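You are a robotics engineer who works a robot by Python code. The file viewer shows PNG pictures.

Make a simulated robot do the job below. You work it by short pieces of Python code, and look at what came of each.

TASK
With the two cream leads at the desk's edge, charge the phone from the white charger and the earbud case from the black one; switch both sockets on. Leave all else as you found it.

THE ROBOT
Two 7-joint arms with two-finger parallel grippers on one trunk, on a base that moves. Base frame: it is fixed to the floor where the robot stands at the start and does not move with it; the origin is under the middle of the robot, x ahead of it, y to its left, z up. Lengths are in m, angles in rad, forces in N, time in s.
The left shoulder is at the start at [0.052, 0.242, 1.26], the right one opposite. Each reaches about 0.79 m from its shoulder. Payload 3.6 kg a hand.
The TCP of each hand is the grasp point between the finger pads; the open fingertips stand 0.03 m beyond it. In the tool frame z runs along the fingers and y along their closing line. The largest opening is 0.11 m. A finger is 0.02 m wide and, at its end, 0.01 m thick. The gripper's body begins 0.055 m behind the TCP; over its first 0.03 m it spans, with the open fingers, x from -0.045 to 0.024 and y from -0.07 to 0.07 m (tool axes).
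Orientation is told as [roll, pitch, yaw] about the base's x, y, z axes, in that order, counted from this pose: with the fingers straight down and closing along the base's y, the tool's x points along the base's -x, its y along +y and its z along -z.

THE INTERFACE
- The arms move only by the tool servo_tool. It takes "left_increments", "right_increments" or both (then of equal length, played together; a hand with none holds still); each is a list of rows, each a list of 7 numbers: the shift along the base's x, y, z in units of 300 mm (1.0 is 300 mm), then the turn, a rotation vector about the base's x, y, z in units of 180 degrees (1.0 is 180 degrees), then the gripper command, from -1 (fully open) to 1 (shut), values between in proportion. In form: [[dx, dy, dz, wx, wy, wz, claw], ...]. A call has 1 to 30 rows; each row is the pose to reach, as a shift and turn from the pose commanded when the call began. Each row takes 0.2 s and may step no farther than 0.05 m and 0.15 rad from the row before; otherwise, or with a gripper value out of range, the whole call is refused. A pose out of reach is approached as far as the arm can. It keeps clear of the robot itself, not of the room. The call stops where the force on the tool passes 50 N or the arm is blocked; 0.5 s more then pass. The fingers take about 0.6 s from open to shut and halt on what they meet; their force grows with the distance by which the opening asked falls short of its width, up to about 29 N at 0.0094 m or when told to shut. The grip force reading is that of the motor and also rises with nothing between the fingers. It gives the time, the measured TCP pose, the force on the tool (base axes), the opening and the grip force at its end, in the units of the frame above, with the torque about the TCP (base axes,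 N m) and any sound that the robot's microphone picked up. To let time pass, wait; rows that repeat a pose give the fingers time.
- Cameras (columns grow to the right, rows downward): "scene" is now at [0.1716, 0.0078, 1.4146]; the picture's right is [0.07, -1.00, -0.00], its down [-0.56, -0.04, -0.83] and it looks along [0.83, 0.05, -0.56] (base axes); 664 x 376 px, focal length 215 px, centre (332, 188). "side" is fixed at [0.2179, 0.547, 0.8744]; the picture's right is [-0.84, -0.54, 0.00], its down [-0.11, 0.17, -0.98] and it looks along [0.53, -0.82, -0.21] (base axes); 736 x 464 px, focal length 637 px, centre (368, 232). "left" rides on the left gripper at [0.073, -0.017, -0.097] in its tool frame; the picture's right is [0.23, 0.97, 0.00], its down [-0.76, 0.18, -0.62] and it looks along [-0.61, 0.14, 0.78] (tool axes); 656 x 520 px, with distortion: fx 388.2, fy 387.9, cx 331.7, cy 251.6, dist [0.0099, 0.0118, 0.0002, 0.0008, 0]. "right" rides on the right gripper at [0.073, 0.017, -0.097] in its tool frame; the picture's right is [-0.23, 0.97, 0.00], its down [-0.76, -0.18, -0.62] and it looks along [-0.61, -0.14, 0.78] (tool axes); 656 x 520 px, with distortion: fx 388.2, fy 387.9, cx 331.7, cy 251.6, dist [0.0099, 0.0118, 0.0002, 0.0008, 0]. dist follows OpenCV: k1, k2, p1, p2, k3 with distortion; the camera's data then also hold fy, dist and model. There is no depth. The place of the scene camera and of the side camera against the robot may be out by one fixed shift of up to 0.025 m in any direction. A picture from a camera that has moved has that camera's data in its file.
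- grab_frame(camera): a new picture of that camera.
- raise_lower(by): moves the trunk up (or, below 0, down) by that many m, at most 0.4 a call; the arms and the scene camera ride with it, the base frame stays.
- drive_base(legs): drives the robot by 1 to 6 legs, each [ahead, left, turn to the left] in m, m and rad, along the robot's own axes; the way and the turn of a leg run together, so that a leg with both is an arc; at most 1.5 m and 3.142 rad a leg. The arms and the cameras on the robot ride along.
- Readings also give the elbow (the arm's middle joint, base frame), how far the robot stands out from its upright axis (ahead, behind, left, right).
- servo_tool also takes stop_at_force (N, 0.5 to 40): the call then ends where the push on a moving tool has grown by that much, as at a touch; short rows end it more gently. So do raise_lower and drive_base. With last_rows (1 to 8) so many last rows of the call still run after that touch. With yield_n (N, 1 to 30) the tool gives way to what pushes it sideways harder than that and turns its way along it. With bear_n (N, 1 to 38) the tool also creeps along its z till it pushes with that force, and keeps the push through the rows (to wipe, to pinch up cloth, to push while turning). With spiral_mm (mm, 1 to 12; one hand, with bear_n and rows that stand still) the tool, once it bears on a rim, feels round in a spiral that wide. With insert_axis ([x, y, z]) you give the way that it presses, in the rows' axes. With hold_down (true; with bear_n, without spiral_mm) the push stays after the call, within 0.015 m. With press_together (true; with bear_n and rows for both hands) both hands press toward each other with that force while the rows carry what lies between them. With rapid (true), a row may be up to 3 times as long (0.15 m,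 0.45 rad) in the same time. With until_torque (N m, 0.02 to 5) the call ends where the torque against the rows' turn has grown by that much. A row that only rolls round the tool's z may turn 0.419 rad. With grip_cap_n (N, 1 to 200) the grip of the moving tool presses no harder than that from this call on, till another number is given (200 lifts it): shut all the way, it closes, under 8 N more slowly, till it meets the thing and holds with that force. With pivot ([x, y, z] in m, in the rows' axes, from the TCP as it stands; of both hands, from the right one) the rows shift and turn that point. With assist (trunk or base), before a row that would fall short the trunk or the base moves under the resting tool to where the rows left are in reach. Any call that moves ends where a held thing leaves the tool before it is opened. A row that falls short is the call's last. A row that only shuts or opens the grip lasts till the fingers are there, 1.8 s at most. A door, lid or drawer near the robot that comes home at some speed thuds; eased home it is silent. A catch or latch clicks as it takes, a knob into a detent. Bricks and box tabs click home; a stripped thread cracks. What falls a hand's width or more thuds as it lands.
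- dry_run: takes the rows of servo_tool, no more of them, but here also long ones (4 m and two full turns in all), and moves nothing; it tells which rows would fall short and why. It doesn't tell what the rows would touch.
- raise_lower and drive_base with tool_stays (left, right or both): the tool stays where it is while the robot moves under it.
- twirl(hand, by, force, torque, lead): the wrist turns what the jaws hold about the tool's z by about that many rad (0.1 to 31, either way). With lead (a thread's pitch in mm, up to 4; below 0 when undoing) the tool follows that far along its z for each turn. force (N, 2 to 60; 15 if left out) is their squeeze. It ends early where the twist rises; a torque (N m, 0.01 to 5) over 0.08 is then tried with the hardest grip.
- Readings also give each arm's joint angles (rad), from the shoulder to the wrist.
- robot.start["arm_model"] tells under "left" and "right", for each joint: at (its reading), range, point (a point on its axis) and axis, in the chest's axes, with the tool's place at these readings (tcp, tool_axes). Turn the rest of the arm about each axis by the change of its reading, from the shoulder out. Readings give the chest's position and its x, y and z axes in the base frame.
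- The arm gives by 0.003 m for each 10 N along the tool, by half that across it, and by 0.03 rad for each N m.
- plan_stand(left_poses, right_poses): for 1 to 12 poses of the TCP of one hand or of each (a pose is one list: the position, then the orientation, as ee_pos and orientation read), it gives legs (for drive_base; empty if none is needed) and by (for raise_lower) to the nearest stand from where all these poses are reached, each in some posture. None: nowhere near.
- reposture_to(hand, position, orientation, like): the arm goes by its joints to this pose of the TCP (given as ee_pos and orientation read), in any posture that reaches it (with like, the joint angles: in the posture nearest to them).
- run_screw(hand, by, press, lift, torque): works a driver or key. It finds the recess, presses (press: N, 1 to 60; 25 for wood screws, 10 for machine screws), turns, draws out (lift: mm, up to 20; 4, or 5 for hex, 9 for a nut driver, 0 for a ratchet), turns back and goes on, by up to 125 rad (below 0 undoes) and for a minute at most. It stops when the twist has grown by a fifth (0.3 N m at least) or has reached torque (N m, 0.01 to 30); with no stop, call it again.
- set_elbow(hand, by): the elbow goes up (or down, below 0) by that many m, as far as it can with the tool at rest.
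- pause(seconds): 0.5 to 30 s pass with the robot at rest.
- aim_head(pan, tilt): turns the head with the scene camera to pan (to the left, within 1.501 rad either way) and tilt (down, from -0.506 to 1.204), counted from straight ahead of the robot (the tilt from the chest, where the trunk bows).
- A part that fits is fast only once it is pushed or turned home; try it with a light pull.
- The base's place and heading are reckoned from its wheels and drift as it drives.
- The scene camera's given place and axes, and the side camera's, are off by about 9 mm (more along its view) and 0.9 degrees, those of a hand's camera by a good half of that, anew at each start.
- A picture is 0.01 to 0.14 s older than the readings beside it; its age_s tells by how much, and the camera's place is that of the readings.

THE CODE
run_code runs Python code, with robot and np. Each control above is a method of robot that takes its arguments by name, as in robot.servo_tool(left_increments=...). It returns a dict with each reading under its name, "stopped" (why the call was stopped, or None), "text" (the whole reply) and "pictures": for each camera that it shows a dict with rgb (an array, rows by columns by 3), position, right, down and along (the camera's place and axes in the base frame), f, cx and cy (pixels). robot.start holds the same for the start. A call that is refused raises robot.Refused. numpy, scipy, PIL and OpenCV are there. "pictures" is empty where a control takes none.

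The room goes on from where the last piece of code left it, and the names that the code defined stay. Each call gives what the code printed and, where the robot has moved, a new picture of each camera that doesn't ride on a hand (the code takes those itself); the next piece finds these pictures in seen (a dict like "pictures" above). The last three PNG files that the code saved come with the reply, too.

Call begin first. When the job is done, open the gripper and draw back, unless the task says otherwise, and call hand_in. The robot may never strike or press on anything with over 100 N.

Request:
begin()

```text
The code runs in /workdir/runs/start0.
clock: 0.0
left_ee_pos: [0.5612, 0.1495, 0.7835]
left_orientation: [-0.002, 0.001, -0.001]
left_wrist_force: [0.2, 0.4, 0.2]
left_wrist_torque: [0.01, -0.03, 0.0]
left_width: 0.1101
left_finger_force: 0.0
left_joint angles: [1.005, 0.089, -1.047, 0.59, 1.283, -1.492, 0.876]
left_elbow: [0.3074, 0.2445, 1.0824]
right_ee_pos: [0.4206, -0.22, 0.7053]
right_orientation: [0.001, 0.0, 0.0]
right_wrist_force: [0.5, 0.3, 0.4]
right_wrist_torque: [-0.01, 0.03, 0.0]
right_width: 0.1099
right_finger_force: 0.0
right_joint angles: [0.958, 0.562, -1.707, 1.267, -2.372, 1.105, -2.525]
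right_elbow: [0.2622, -0.3837, 1.0767]
trunk travel left (down, up): [-0.375, 0.388]
robot x, y, heading: [-0.0007, 0.0035, -0.001]
stands out: [0.62, 0.296, 0.32, 0.454]
chest position: [0.0327, 0.0005, 1.2616]
chest axes: [[0.996, 0.0, -0.0892], [0.0, 1.0, 0.0001], [0.0892, -0.0001, 0.996]]
head pan, tilt: [0.066, 0.593]
at 0 s; pictures: scene, side
```

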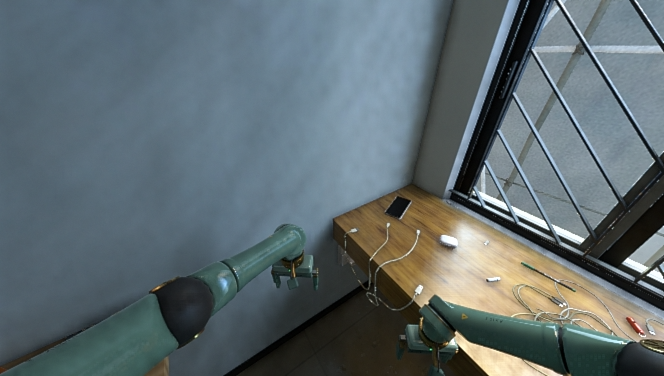

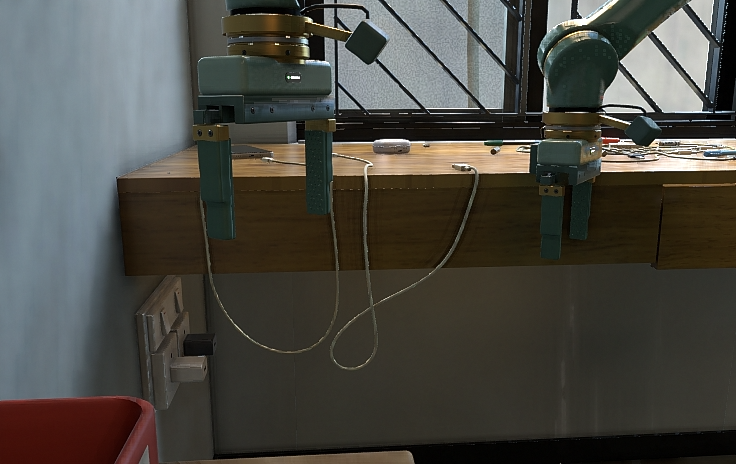

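```python
from PIL import Image
import json
print(robot.start.keys())
for k,v in robot.start['pictures'].items():
    print(k,{a:b for a,b in v.items() if a!='rgb'})
print(robot.start['arm_model'])
def save(p,name,box=None,s=1):
    im=Image.fromarray(p['rgb'] if isinstance(p,dict) else p)
    if box: im=im.crop(box)
    if s!=1: im=im.resize((int(im.width*s),int(im.height*s)),Image.LANCZOS)
    im.save(name)
r=robot.grab_frame(camera='left'); print(r.keys()); 
L=r['pictures']['left']; print({a:b for a,b in L.items() if a!='rgb'})
R=robot.grab_frame(camera='right')['pictures']['right']
save(robot.start['pictures']['scene'],'a.png',(310,170,664,376),3)
save(L,'b.png');save(R,'c.png')
```

```text
dict_keys(['stopped', 'text', 'clock', 'left_ee_pos', 'left_orientation', 'left_wrist_force', 'left_wrist_torque', 'left_width', 'left_finger_force', 'left_joint angles', 'left_elbow', 'right_ee_pos', 'right_orientation', 'right_wrist_force', 'right_wrist_torque', 'right_width', 'right_finger_force', 'right_joint angles', 'right_elbow', 'trunk travel left (down, up)', 'robot x, y, heading', 'stands out', 'chest position', 'chest axes', 'head pan, tilt', 'pictures', 'arm_model'])
scene {'position': array([0.1716, 0.0078, 1.4146]), 'right': array([ 6.580e-02, -9.978e-01, -1.000e-04]), 'down': array([-0.558 , -0.0367, -0.829 ]), 'along': array([ 0.8272,  0.0546, -0.5592]), 'f': 215.1, 'cx': 332.0, 'cy': 188.0, 'age_s': 0.038}
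right {'position': array([ 0.3496, -0.2051,  0.8027]), 'right': array([ 0.2268,  0.9739, -0.0015]), 'down': array([ 0.7615, -0.1764,  0.6237]), 'along': array([ 0.6071, -0.1426, -0.7817]), 'f': 388.2, 'cx': 331.7, 'cy': 251.6, 'fy': 387.9, 'dist': array([0.0099, 0.0118, 0.0002, 0.0008, 0.    ]), 'model': 'radial', 'age_s': 0.041}
left {'position': array([0.4893, 0.1321, 0.8798]), 'right': array([-2.260e-01,  9.742e-01,  3.000e-04]), 'down': array([0.7626, 0.1767, 0.6222]), 'along': array([ 0.6061,  0.1407, -0.7828]), 'f': 388.2, 'cx': 331.7, 'cy': 251.6, 'fy': 387.9, 'dist': array([0.0099, 0.0118, 0.0002, 0.0008, 0.    ]), 'model': 'radial', 'age_s': 0.048}
side {'position': array([0.2179, 0.547 , 0.8744]), 'right': array([-0.8426, -0.5385,  0.    ]), 'down': array([-0.1117,  0.1748, -0.9782]), 'along': array([ 0.5268, -0.8243, -0.2075]), 'f': 637.4, 'cx': 368.0, 'cy': 232.0, 'age_s': 0.054}
{'left': {'at': [1.00514, 0.08831, -1.04755, 0.59027, 1.28282, -1.49261, 0.87598], 'range': [[-1.15192, 2.96706], [-0.40143, 2.56563], [-2.56563, 2.56563], [0.03491, 2.51327], [-2.86234, 2.86234], [-2.86234, 2.86234], [-3.00197, 3.00197]], 'point': [[0.0193, 0.1738, 0.0002], [0.0193, 0.2418, 0.0002], [0.0981, 0.25, -0.0497], [0.2915, 0.2441, -0.1551], [0.3785, 0.229, -0.1943], [0.5516, 0.1493, -0.2396], [0.5565, 0.1493, -0.2944]], 'axis': [[0.0, -1.0, 0.0001], [0.5355, 0.0, 0.8445], [-0.8412, -0.0882, 0.5335], [-0.4267, -0.4977, -0.7551], [-0.8837, 0.4069, 0.2311], [-0.7066, -0.5548, 0.4392], [-0.0888, 0.0002, 0.996]], 'slides': [False, False, False, False, False, False, False], 'tcp': [0.5685, 0.1492, -0.4288], 'tool_axes': [[-0.996, -0.0008, -0.0888], [-0.0008, 1.0, -0.0002], [0.0888, -0.0002, -0.996]]}, 'right': {'at': [0.95731, 0.5613, -1.70711, 1.26781, -2.37225, 1.10514, -2.52532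], 'range': [[-1.15192, 2.96706], [-0.40143, 2.56563], [-2.56563, 2.56563], [0.03491, 2.51327], [-2.86234, 2.86234], [-2.86234, 2.86234], [-3.00197, 3.00197]], 'point': [[0.0193, -0.1736, 0.0002], [0.0193, -0.2416, 0.0002], [0.0841, -0.2915, -0.0453], [0.2457, -0.3833, -0.1638], [0.312, -0.3462, -0.2236], [0.4184, -0.2206, -0.3296], [0.4233, -0.2206, -0.3843]], 'axis': [[0.0, -1.0, 0.0001], [-0.5753, 0.0, -0.818], [0.6925, -0.5323, -0.487], [0.6291, 0.1152, 0.7687], [0.5437, 0.6417, -0.541], [-0.4541, 0.7061, -0.5433], [0.0892, -0.0007, -0.996]], 'slides': [False, False, False, False, False, False, False], 'tcp': [0.4354, -0.2207, -0.5188], 'tool_axes': [[-0.996, -0.0003, -0.0892], [-0.0002, 1.0, -0.0007], [0.0892, -0.0007, -0.996]]}}
dict_keys(['stopped', 'text', 'taken', 'pictures'])
{'position': array([0.4893, 0.1321, 0.8798]), 'right': array([-2.260e-01,  9.742e-01,  3.000e-04]), 'down': array([0.7626, 0.1767, 0.6222]), 'along': array([ 0.6061,  0.1407, -0.7828]), 'f': 388.2, 'cx': 331.7, 'cy': 251.6, 'fy': 387.9, 'dist': array([0.0099, 0.0118, 0.0002, 0.0008, 0.    ]), 'model': 'radial', 'age_s': 0.048}
at 0 s; pictures: a.png, b.png, c.png
```

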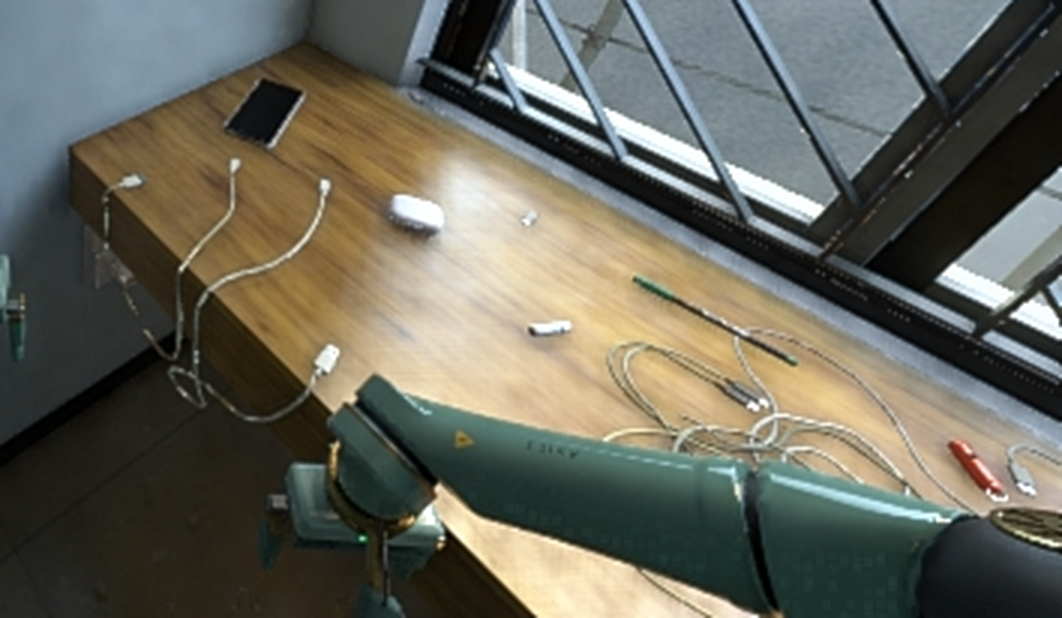

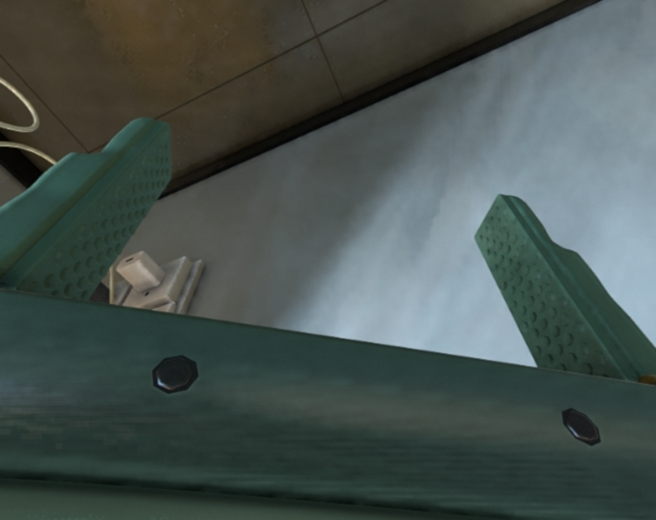

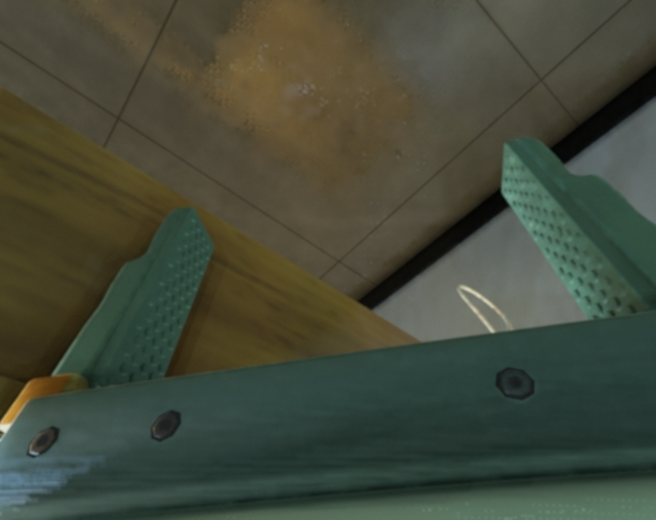

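```python
import cv2
from scipy.spatial.transform import Rotation as Rot
np.set_printoptions(precision=4,suppress=True)
def ray(p,u,v):
    if 'dist' in p:
        K=np.array([[p['f'],0,p['cx']],[0,p['fy'],p['cy']],[0,0,1]])
        x,y=cv2.undistortPoints(np.array([[[u,v]]],float),K,np.array(p['dist'],float))[0,0]
    else:
        x=(u-p['cx'])/p['f'];y=(v-p['cy'])/p['f']
    d=np.array(p['along'])+x*np.array(p['right'])+y*np.array(p['down'])
    return np.array(p['position']),d/np.linalg.norm(d)
def proj(p,X):
    d=np.array(X)-p['position']; z=d@p['along']; x=d@p['right']/z; y=d@p['down']/z
    if 'dist' in p:
        k1,k2,p1,p2,k3=p['dist']; r2=x*x+y*y; f=1+k1*r2+k2*r2*r2
        x,y=x*f+2*p1*x*y+p2*(r2+2*x*x), y*f+p1*(r2+2*y*y)+2*p2*x*y
    return np.array([p['cx']+p['f']*x,p['cy']+p.get('fy',p['f'])*y])
def tri(*obs):
    A=np.zeros((3,3));b=np.zeros(3);rs=[]
    for p,u,v in obs:
        o,d=ray(p,u,v);M=np.eye(3)-np.outer(d,d);A+=M;b+=M@o;rs.append((o,M))
    X=np.linalg.solve(A,b)
    return X,[round(float(np.linalg.norm(M@(X-o))),4) for o,M in rs]
def onz(p,u,v,z):
    o,d=ray(p,u,v);return o+d*(z-o[2])/d[2]
S0=robot.start['pictures']['scene'];D0=robot.start['pictures']['side']
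print('corner',tri((S0,333.5,219),(D0,117,178)))
print('case',tri((S0,449,241),(D0,391,146)))
print('plug4',tri((S0,419,289),(D0,461,166)))
print('plug1',tri((S0,354,230),(D0,268,159)))
print('white',tri((L,135,268),(D0,200,368)))
save(D0,'a.png',(100,240,300,440),4)
save(D0,'b.png',(180,120,520,200),3)
```

```text
corner (array([0.8894, 0.0534, 0.772 ]), [0.0087, 0.0087])
case (array([ 0.7706, -0.3983,  0.7901]), [0.0046, 0.0046])
plug4 (array([ 0.5683, -0.2355,  0.7832]), [0.0025, 0.0025])
plug1 (array([ 0.7596, -0.0455,  0.809 ]), [0.0168, 0.0168])
white (array([ 0.8774, -0.0431,  0.4931]), [0.003, 0.003])
at 0 s; pictures: a.png, b.png
```

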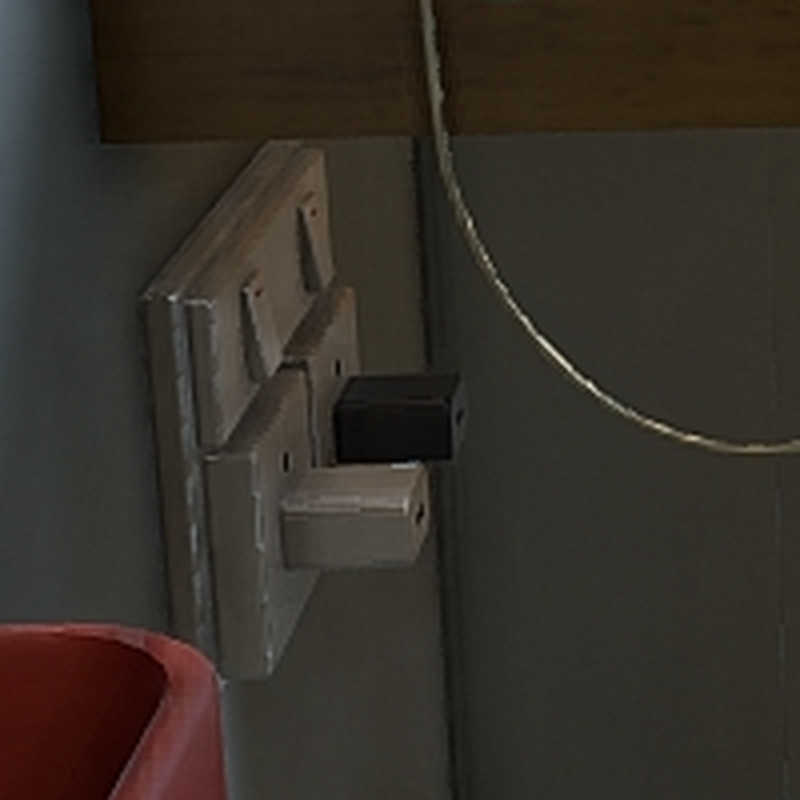

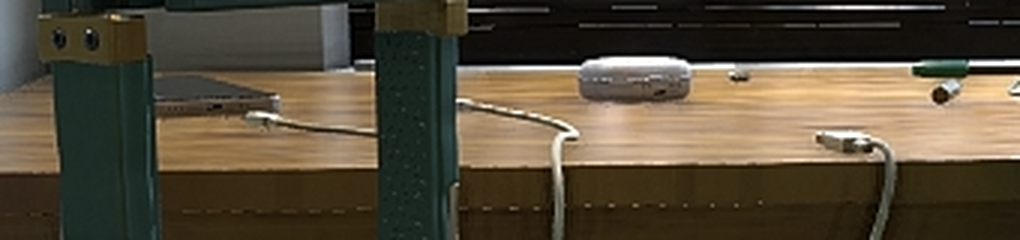

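```python
for uv in [(333.5,219),(413,184),(420,307),(484,372),(398,207),(389,224),(418,232),(354,230),(419,289),(449,241)]:
    print(uv,onz(S0,*uv,0.772))
for uv in [(362,288),(230,375)]:
    print('floor',uv,onz(S0,*uv,0.0))
ims=[]
for pan,tilt in [(1.2,0.9),(0,1.15),(-1.2,0.9)]:
    r=robot.aim_head(pan=pan,tilt=tilt)
    p=robot.grab_frame(camera='scene')['pictures']['scene']; ims.append(p)
for i,p in enumerate(ims): save(p,f'h{i}.png',s=1.5)
r=robot.aim_head(pan=-0.3,tilt=0.75)
```

```text
(333.5, 219) [0.8791 0.0479 0.772 ]
(413, 184) [ 1.1906 -0.3709  0.772 ]
(420, 307) [ 0.5159 -0.2283  0.772 ]
(484, 372) [ 0.3724 -0.3377  0.772 ]
(398, 207) [ 0.9825 -0.2511  0.772 ]
(389, 224) [ 0.8632 -0.191   0.772 ]
(418, 232) [ 0.8235 -0.3024  0.772 ]
(354, 230) [ 0.8177 -0.0409  0.772 ]
(419, 289) [ 0.5725 -0.2403  0.772 ]
(449, 241) [ 0.7822 -0.4106  0.772 ]
floor (362, 288) [ 1.0356 -0.1444  0.    ]
floor (230, 375) [0.5152 0.5559 0.    ]
at 7 s; pictures: scene, side, h0.png, h1.png, h2.png
```

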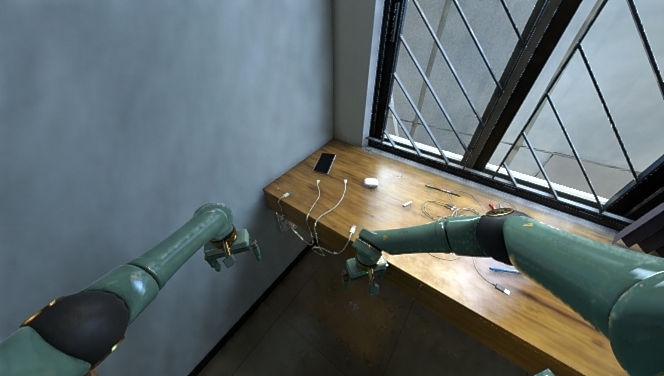

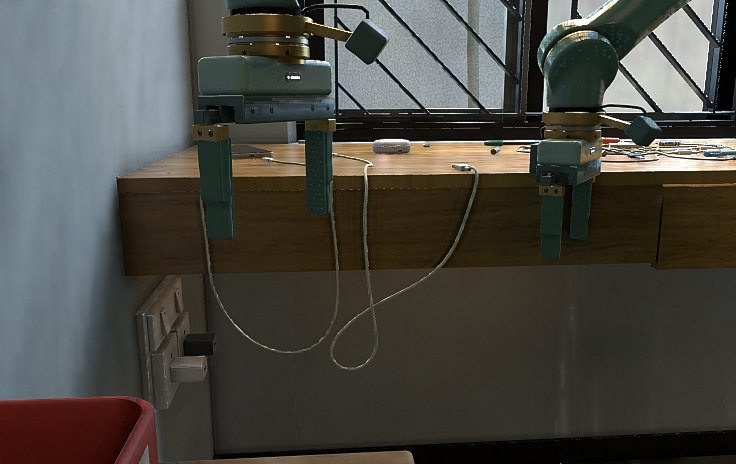

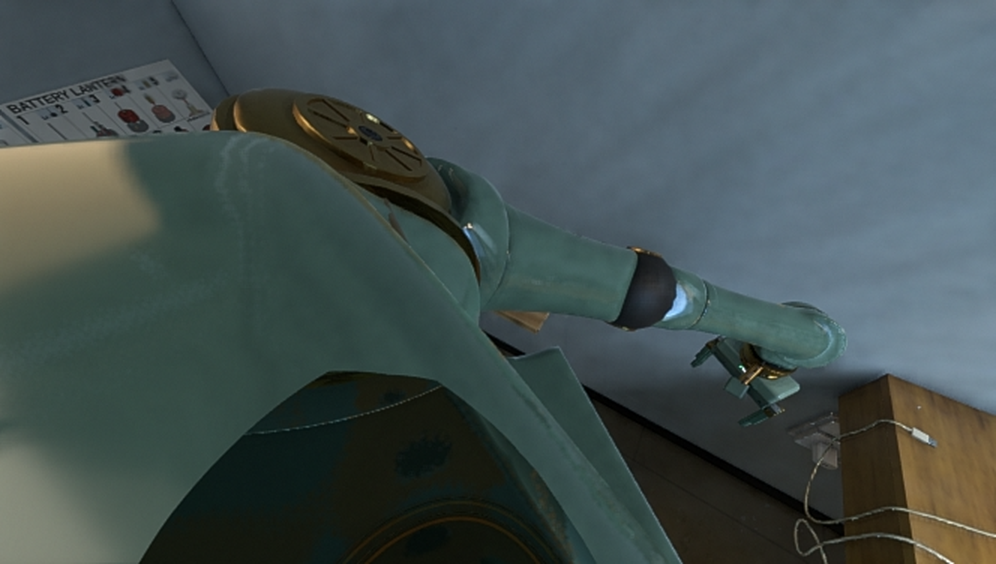

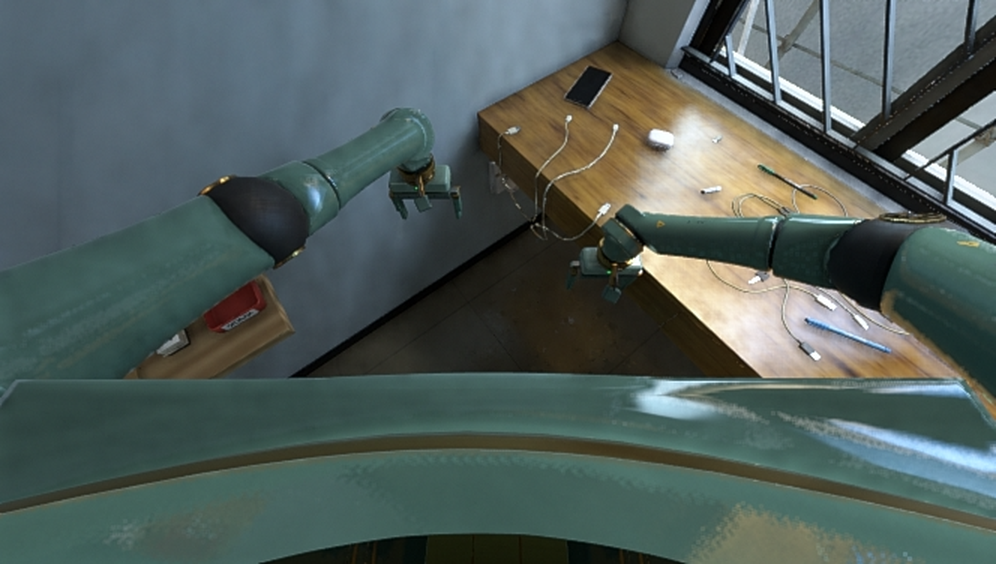

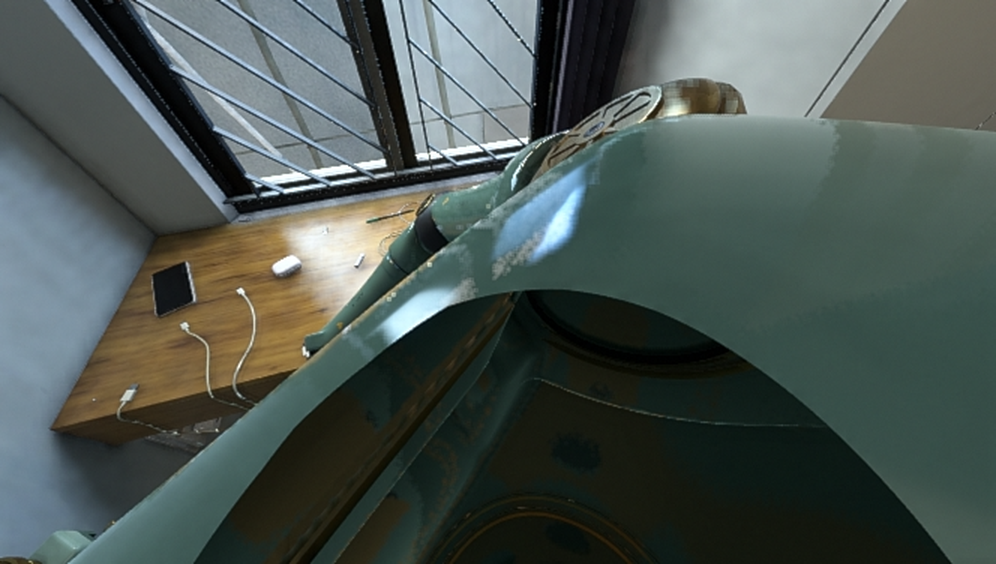

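```python
R0=np.diag([-1.,1,-1])
def ori2R(o): return Rot.from_euler('xyz',o).as_matrix()@R0
def R2ori(R): return Rot.from_matrix(R@R0.T).as_euler('xyz')
TH=np.radians(-53.0); O=np.array([0.885,0.05,0])
def setroom(th,o):
    global TH,O,RW,A_,B_,Z_
    TH=th;O=np.array(o,float);RW=Rot.from_euler('z',TH).as_matrix();A_=RW[:,0];B_=RW[:,1];Z_=RW[:,2]
setroom(TH,O)
def W(a,b=None,z=None):
    v=np.array(a if b is None else [a,b,z],float); return O+RW@v
def toR(X): return RW.T@(np.array(X)-O)
st=dict(r)
grip={'left':-1.,'right':-1.}
def upd(r):
    global st
    if 'left_ee_pos' in r: st=r
    return r
def pose(h): return np.array(st[h+'_ee_pos'],float),ori2R(st[h+'_orientation'])
def rows_to(h,p,R=None,g=None,step=0.03,astep=0.10,hold=0,n=None,frm=None):
    p0,Rr=frm if frm is not None else pose(h)
    if p is None: p=p0
    if R is None: R=Rr
    if g is None: g=grip[h]
    d=np.array(p)-p0; w=Rot.from_matrix(R@Rr.T).as_rotvec()
    if n is None: n=max(1,int(np.ceil(max(np.linalg.norm(d)/step,np.linalg.norm(w)/astep))))
    rows=[list(d*i/n/0.3)+list(w*i/n/np.pi)+[g] for i in range(1,n+1)]
    rows+= [rows[-1]]*hold
    return [[float(x) for x in q] for q in rows]
def show(h):
    p,R=pose(h)
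    print(h,'room',toR(p),'z',RW.T@R[:,2],'x',RW.T@R[:,0],'F',RW.T@np.array(st[h+'_wrist_force']),'w',st[h+'_width'],'gf',st[h+'_finger_force'],'elbow',toR(st[h+'_elbow']).round(2))
def mv(h,p=None,R=None,g=None,step=0.03,astep=0.10,hold=0,quiet=False,**kw):
    if p is None: p=pose(h)[0]
    if R is None: R=pose(h)[1]
    if g is not None: grip[h]=g
    for it in range(6):
        rows=rows_to(h,p,R,None,step,astep,hold)
        last=len(rows)<=30
        r=upd(robot.servo_tool(**{h+'_increments':rows[:30]},**kw))
        if r['stopped'] or last: break
    e=np.linalg.norm(pose(h)[0]-p); ea=np.linalg.norm(Rot.from_matrix(R@pose(h)[1].T).as_rotvec())
    if r['stopped'] or e>0.003 or ea>0.02: print('!!',h,'stopped:',r['stopped'],'err',round(e,4),round(ea,3))
    if 'sound' in r['text'] or 'heard' in r['text']: print([l for l in r['text'].split('\n') if 'sound' in l or 'heard' in l])
    if not quiet: show(h)
    return r
def cam(c): return robot.grab_frame(camera=c)['pictures'][c]
print('shelf',toR(tri((ims[1],295/1.5,333/1.5),(D0,413,452))[0]),tri((ims[1],295/1.5,333/1.5),(D0,413,452))[1])
print('bin',toR(tri((ims[1],262/1.5,303/1.5),(D0,150,402))[0]),tri((ims[1],262/1.5,303/1.5),(D0,150,402))[1])
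print('robot',toR([0,0,0]),'side',toR(D0['position']))
p,R=pose('right')
r=mv('right',p-0.03*A_+[0,0,0.03])
r=mv('right',p-0.03*A_+[0,0,0.25])
print(r['text'])
p,R=pose('left')
r=mv('left',p+[-0.05,0,0.17])
```

```text
shelf [-0.6244 -0.2686  0.7637] [0.0086, 0.0086]
bin [-0.6437 -0.1952  0.7934] [0.0072, 0.0072]
robot [-0.4927 -0.7369  0.    ] side [-0.7984 -0.2337  0.8744]
right room [-0.0923 -0.534   0.7354] z [ 0.0008 -0.0006 -1.    ] x [-0.6018 -0.7986  0.    ] F [0.3206 0.2593 0.3   ] w 0.1099 gf 0.0 elbow [-0.02 -0.76  1.09]
right room [-0.0941 -0.5331  0.958 ] z [ 0.0004  0.0022 -1.    ] x [-0.6018 -0.7986 -0.002 ] F [ 0.4398 -0.081  -0.4   ] w 0.1099 gf 0.1 elbow [ 0.04 -0.78  1.2 ]
clock: 9.7
left_ee_pos: [0.561, 0.1499, 0.7834]
left_orientation: [-0.002, 0.003, 0.001]
left_wrist_force: [0.0, 0.0, 0.3]
left_wrist_torque: [-0.01, 0.01, -0.02]
left_width: 0.1101
left_finger_force: 0.1
left_joint angles: [1.004, 0.091, -1.047, 0.595, 1.283, -1.496, 0.88]
left_elbow: [0.3105, 0.2464, 1.0803]
right_ee_pos: [0.4026, -0.1957, 0.958]
right_orientation: [0.001, -0.002, 0.0]
right_wrist_force: [0.2, -0.4, -0.4]
right_wrist_torque: [-0.01, -0.02, -0.01]
right_width: 0.1099
right_finger_force: 0.1
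right_joint angles: [1.443, 0.824, -1.682, 2.016, -2.33, 1.669, -2.423]
right_elbow: [0.2812, -0.4521, 1.2026]
right joints allow a turn about the tool's z of: [5.76, -0.698]
trunk travel left (down, up): [-0.375, 0.388]
robot x, y, heading: [-0.0007, 0.0035, -0.001]
stands out: [0.62, 0.296, 0.321, 0.516]
chest position: [0.0324, 0.0009, 1.2612]
chest axes: [[0.996, 0.0, -0.0894], [0.0, 1.0, 0.0], [0.0894, 0.0, 0.996]]
head pan, tilt: [-0.3, 0.752]
left room [-0.3031 -0.2384  0.9554] z [-0.0002 -0.0036 -1.    ] x [-0.6026 -0.798   0.003 ] F [0.4224 1.059  0.    ] w 0.1101 gf 0.0 elbow [-0.59 -0.29  1.11]
at 12 s; pictures: scene, side
```

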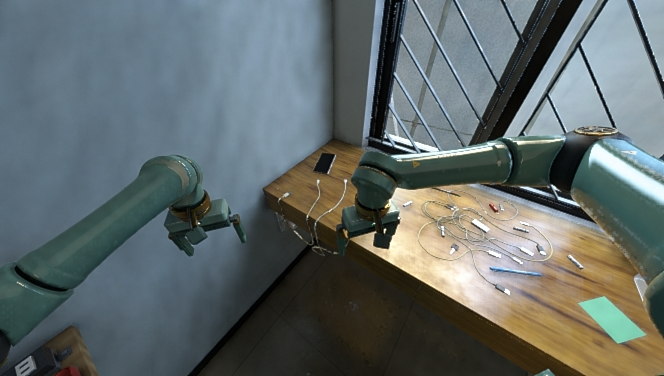

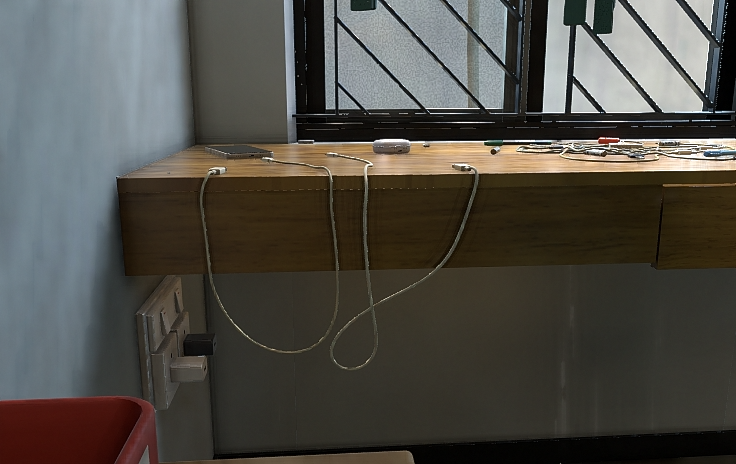

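```python
def Rt(z,x):
    z=np.array(z,float);z/=np.linalg.norm(z);x=np.array(x,float);x=x-z*(x@z);x/=np.linalg.norm(x)
    return RW@np.column_stack([x,np.cross(z,x),z])
for n,uv in dict(phone=(398,207),s1=(389,224),s2=(418,232),A1=(354,230),A2=(419,289),case=(449,241)).items():
    print(n,toR(onz(S0,*uv,0.776)))
def PL(p,R): return [float(x) for x in list(p)+list(R2ori(R))]
def stand():
    x,y,h=st['robot x, y, heading']; return toR([x,y,0])[:2],np.degrees(h-TH)
Rd=Rt([0,0,-1],[-1,0,0])
ps=robot.plan_stand(left_poses=[PL(W(0.33,-0.11,0.79),Rt([0.2,0,-1],[-1,0,0])),PL(W(0.3,-0.36,0.79),Rd)],right_poses=[PL(W(0.2,-0.13,0.79),Rt([0.5,0.3,-1],[-1,0,0])),PL(W(0.24,-0.36,0.79),Rd)])
print(ps)
ps=robot.plan_stand(right_poses=[PL(W(0.07,-0.1,0.49),Rt([1,1,0],[1,-1,0])),PL(W(0.14,-0.1,0.49),Rt([1,1,0],[1,-1,0]))])
print(ps)
ps=robot.plan_stand(left_poses=[PL(W(0.07,-0.1,0.49),Rt([1,0.5,0],[1,-1,0])),PL(W(0.14,-0.1,0.49),Rt([1,0.5,0],[1,-1,0]))])
print(ps)
```

```text
phone [ 0.2948 -0.1064  0.776 ]
s1 [ 0.1758 -0.1651  0.776 ]
s2 [ 0.2405 -0.2633  0.776 ]
A1 [ 0.0294 -0.1115  0.776 ]
A2 [ 0.0411 -0.4253  0.776 ]
case [ 0.3017 -0.3608  0.776 ]
{'stopped': None, 'text': 'legs: [[0.525, 0.0, 0.0], [0.0, 0.0, -1.047]]\nby: -0.1', 'legs': [[0.525, 0.0, 0.0], [0.0, 0.0, -1.047]], 'by': -0.1, 'pictures': {}}
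{'stopped': None, 'text': 'legs: [[0.45, 0.075, 0.0]]\nby: -0.3', 'legs': [[0.45, 0.075, 0.0]], 'by': -0.3, 'pictures': {}}
{'stopped': None, 'text': 'legs: [[0.3, -0.075, 0.0], [0.0, 0.0, -0.524]]\nby: -0.3', 'legs': [[0.3, -0.075, 0.0], [0.0, 0.0, -0.524]], 'by': -0.3, 'pictures': {}}
at 12 s; pictures: scene, side
```

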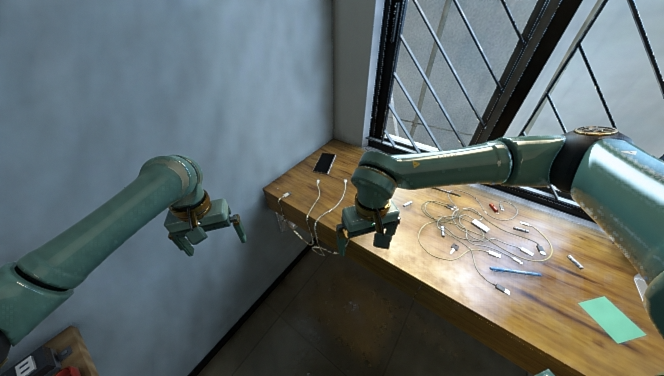

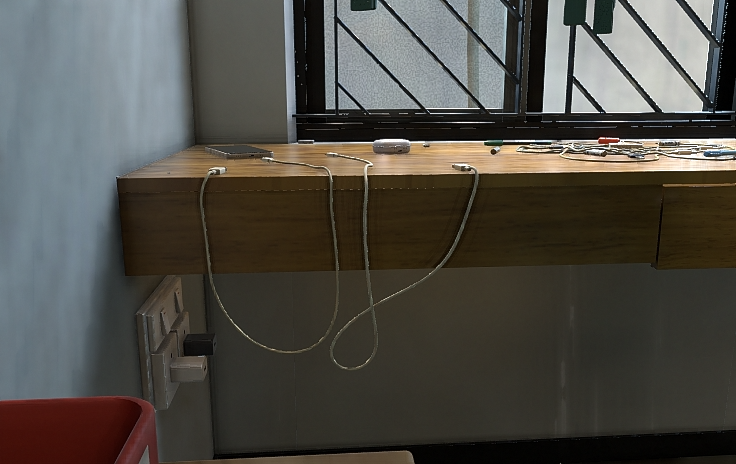

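```python
def drive_to(a,b,hd,turn_first=True,**kw):
    x,y,h=st['robot x, y, heading']; T=W(a,b,0); h2=TH+np.radians(hd)
    d=T[:2]-[x,y]
    def loc(hh): return [float(d[0]*np.cos(hh)+d[1]*np.sin(hh)),float(-d[0]*np.sin(hh)+d[1]*np.cos(hh))]
    legs=[[0,0,float(h2-h)],loc(h2)+[0]] if turn_first else [loc(h)+[0],[0,0,float(h2-h)]]
    legs=[l for l in legs if np.abs(l).max()>0.004]
    r=upd(robot.drive_base(legs=legs,**kw)); print(r['stopped'],stand(),r['stands out']); return r
r=drive_to(-0.42,-0.52,10)
show('left');show('right')
r=upd(robot.aim_head(pan=0.2,tilt=0.85))
print(r['text'])
```

```text
None (array([-0.421 , -0.5162]), np.float64(10.944897837397574)) [0.565, 0.308, 0.428, 0.514]
left room [ 0.0531 -0.275   0.9552] z [-0.0037 -0.0017 -1.    ] x [-0.9824 -0.1869  0.004 ] F [-0.4201 -0.059  -0.3   ] w 0.1101 gf 0.1 elbow [-0.19 -0.12  1.11]
right room [ 0.0125 -0.6326  0.9565] z [-0.0002 -0.0041 -1.    ] x [-0.982  -0.1889  0.001 ] F [-0.1609 -0.3796 -0.2   ] w 0.1099 gf 0.1 elbow [-0.06 -0.91  1.21]
clock: 17.2
left_ee_pos: [0.6961, -0.1581, 0.9554]
left_orientation: [0.0, 0.004, -0.737]
left_wrist_force: [0.1, 0.1, 0.5]
left_wrist_torque: [0.01, -0.01, -0.02]
left_width: 0.1101
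left_finger_force: 0.0
left_joint angles: [1.065, 0.429, -1.026, 1.491, 1.78, -2.197, 1.632]
left_elbow: [0.6751, 0.1259, 1.107]
right_ee_pos: [0.3847, -0.3421, 0.9561]
right_orientation: [-0.001, 0.0, -0.735]
right_wrist_force: [-0.2, 0.0, 0.1]
right_wrist_torque: [0.03, 0.06, 0.02]
right_width: 0.1099
right_finger_force: 0.0
right_joint angles: [1.442, 0.822, -1.682, 2.014, -2.328, 1.669, -2.423]
right_elbow: [0.1209, -0.4497, 1.2072]
trunk travel left (down, up): [-0.374, 0.389]
robot x, y, heading: [0.2161, 0.0711, -0.738]
stands out: [0.564, 0.308, 0.426, 0.515]
chest position: [0.2426, 0.0511, 1.2604]
chest axes: [[0.739, -0.6677, -0.0896], [0.6704, 0.742, 0.0], [0.0665, -0.06, 0.996]]
head pan, tilt: [0.201, 0.848]
at 17 s; pictures: scene, side
```

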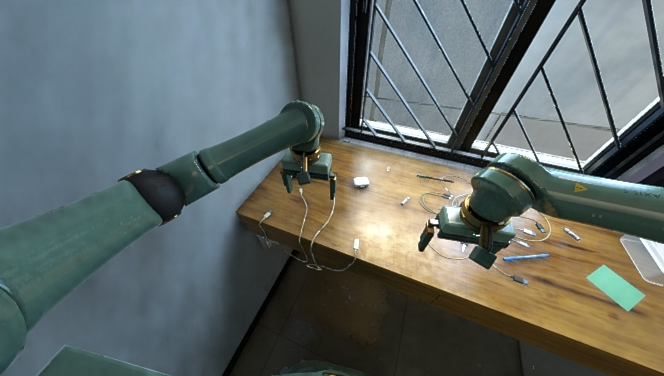

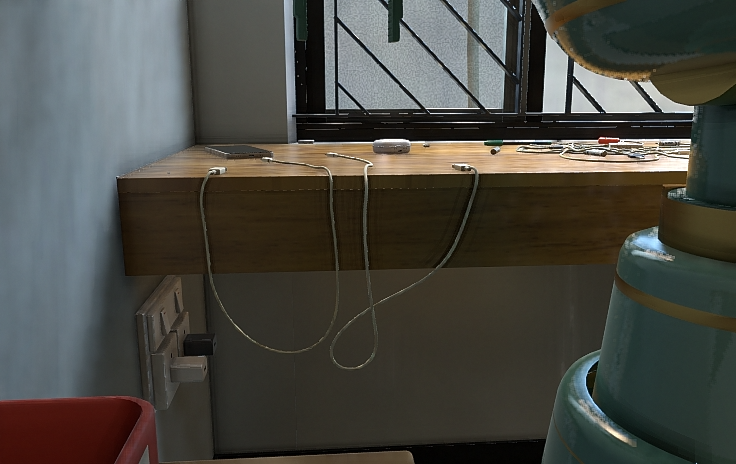

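```python
from PIL import ImageDraw
def projN(p,X):
    d=X-p['position']; z=d@p['along']; x=d@p['right']/z; y=d@p['down']/z
    if 'dist' in p:
        k1,k2,p1,p2,k3=p['dist']; r2=x*x+y*y; f=1+k1*r2+k2*r2*r2
        x,y=x*f+2*p1*x*y+p2*(r2+2*x*x), y*f+p1*(r2+2*y*y)+2*p2*x*y
    return p['cx']+p['f']*x,p['cy']+p.get('fy',p['f'])*y
def ortho(p,z,ac,bc,half,name=None,N=800,grid=0.01,gain=1):
    s=np.linspace(half,-half,N); aa,bb=np.meshgrid(ac+s,bc+s,indexing='ij')
    X=O+np.stack([aa,bb,np.full_like(aa,z)],-1)@RW.T
    u,v=projN(p,X); im=cv2.remap(p['rgb'],u.astype('f4'),v.astype('f4'),cv2.INTER_CUBIC)
    im=Image.fromarray(np.clip(im*float(gain),0,255).astype('u1')); d=ImageDraw.Draw(im)
    for k in range(int(np.ceil((ac-half)/grid)),int((ac+half)//grid)+1):
        y=(ac+half-k*grid)/2/half*(N-1); d.line([0,y,12,y],fill='cyan'); d.text((14,y-5),f'{k*grid:.3f}',fill='cyan')
        for j in range(int(np.ceil((bc-half)/grid)),int((bc+half)//grid)+1):
            x=(bc+half-j*grid)/2/half*(N-1); d.ellipse([x-1,y-1,x+1,y+1],fill='cyan')
    for j in range(int(np.ceil((bc-half)/grid)),int((bc+half)//grid)+1):
        x=(bc+half-j*grid)/2/half*(N-1); d.line([x,0,x,12],fill='cyan'); d.text((x-16,14),f'{j*grid:.3f}',fill='cyan')
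    if name: im.save(name)
    return im
def zoom(p,name,u,v,hw=60,hh=None,s=None,gamma=1,tick=10):
    hh=hh or hw; s=s or max(1,int(900/(2*max(hw,hh)))); u=int(round(u));v=int(round(v))
    a=p['rgb']
    if gamma!=1: a=(255*(a/255.)**gamma).astype('u1')
    im=Image.fromarray(a).crop((u-hw,v-hh,u+hw,v+hh)).resize((2*hw*s,2*hh*s),Image.BICUBIC); d=ImageDraw.Draw(im)
    for k in range(-(-(u-hw)//tick)*tick,u+hw,tick):
        x=(k-(u-hw)+0.5)*s; d.line([x,0,x,8],fill='cyan'); d.text((x-8,9),str(k),fill='cyan')
    for k in range(-(-(v-hh)//tick)*tick,v+hh,tick):
        y=(k-(v-hh)+0.5)*s; d.line([0,y,8,y],fill='cyan'); d.text((10,y-5),str(k),fill='cyan')
    if name: im.save(name)
    return im
L1=cam('left')
r=mv('left',W(0.13,-0.25,0.89),Rt([0.25,0,-1],[-1,0,0]))
L2=cam('left')
save(L1,'a.png',s=1.5);save(L2,'b.png',s=1.5)
```

```text
left room [ 0.1313 -0.25    0.8899] z [ 0.2416  0.0027 -0.9704] x [-0.9704 -0.0068 -0.2416] F [ 0.0405  0.2199 -0.6   ] w 0.1101 gf 0.1 elbow [-0.19 -0.15  1.09]
at 19 s; pictures: scene, side, a.png, b.png
```

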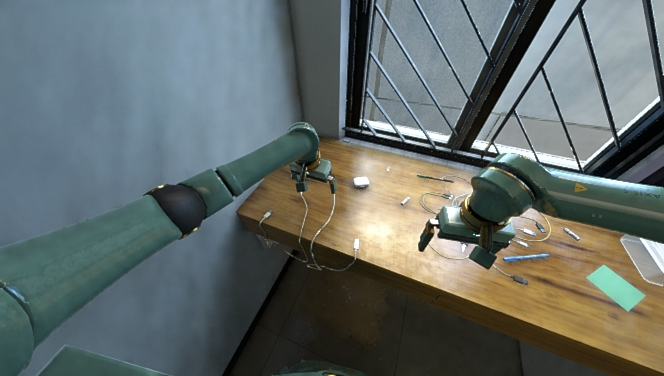

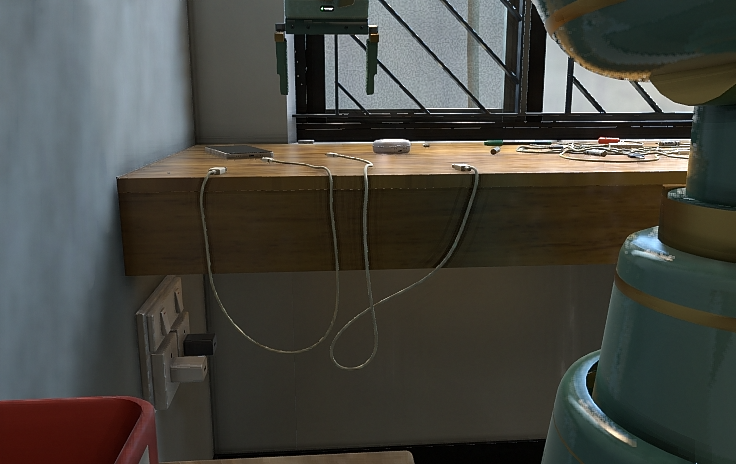

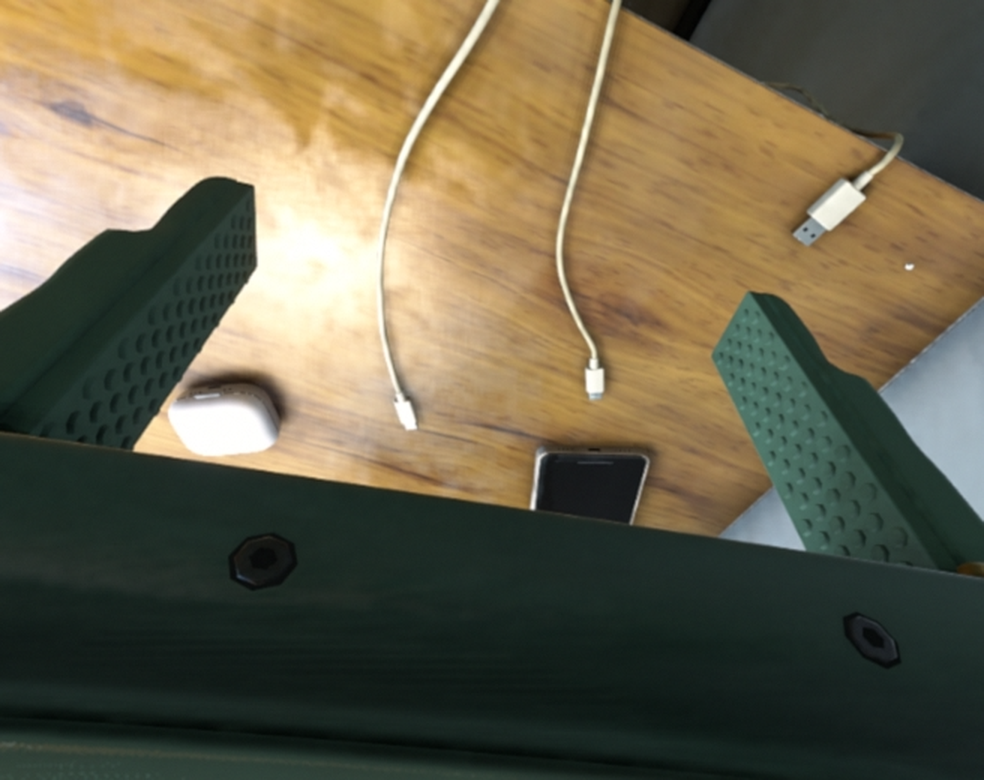

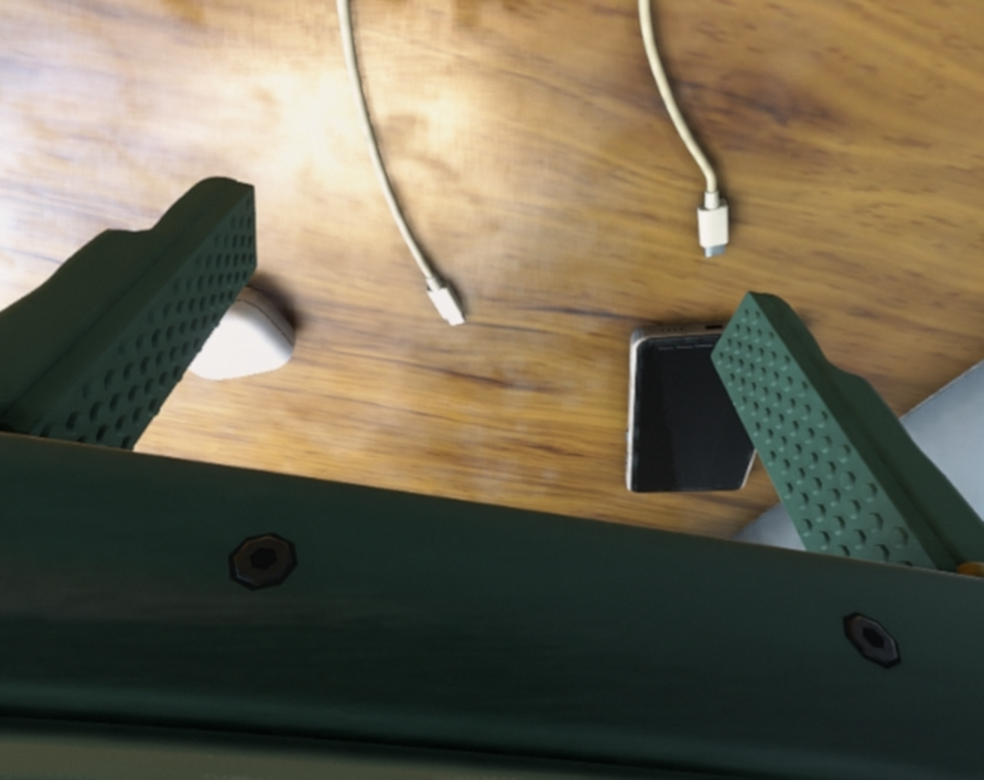

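```python
r=upd(robot.raise_lower(by=-0.1,tool_stays='both'));print(r['stopped'],toR(r['chest position']),r['chest axes'],r['stands out']);show('left');show('right')
r=mv('left',W(0.20,-0.17,0.84),Rt([0.1,0,-1],[-1,0,0]))
L3=cam('left')
r=mv('left',W(0.26,-0.31,0.85),Rt([0.1,0,-1],[-1,0,0]))
L4=cam('left')
save(L3,'a.png',s=1.5);save(L4,'b.png',s=1.5)
```

```text
None [-0.3586 -0.5077  1.1605] [[0.7309, -0.6603, -0.1725], [0.6704, 0.742, 0.0], [0.128, -0.1157, 0.985]] [0.623, 0.308, 0.432, 0.528]
left room [ 0.1314 -0.2495  0.89  ] z [ 0.2435  0.0027 -0.9699] x [-0.9699 -0.0068 -0.2435] F [ 0.3993 -0.3009  0.2   ] w 0.1101 gf 0.0 elbow [-0.16 -0.11  1.01]
right room [ 0.0128 -0.6352  0.958 ] z [ 0.0023 -0.0016 -1.    ] x [-0.982  -0.1889 -0.002 ] F [-0.3588  0.5208  0.    ] w 0.1099 gf 0.0 elbow [-0.04 -0.92  1.15]
left room [ 0.1995 -0.1709  0.839 ] z [ 0.0938 -0.0086 -0.9956] x [-0.9956  0.0059 -0.0939] F [-0.1204 -0.1597 -0.4   ] w 0.1101 gf 0.0 elbow [-0.11 -0.17  1.05]
!! left stopped: None err 0.0871 0.009
left room [ 0.2238 -0.231   0.8444] z [ 0.1058  0.0046 -0.9944] x [-0.9944  0.004  -0.1058] F [-0.1794  0.2604 -0.6   ] w 0.1101 gf 0.0 elbow [-0.08 -0.25  1.09]
at 23 s; pictures: scene, side, a.png, b.png
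```

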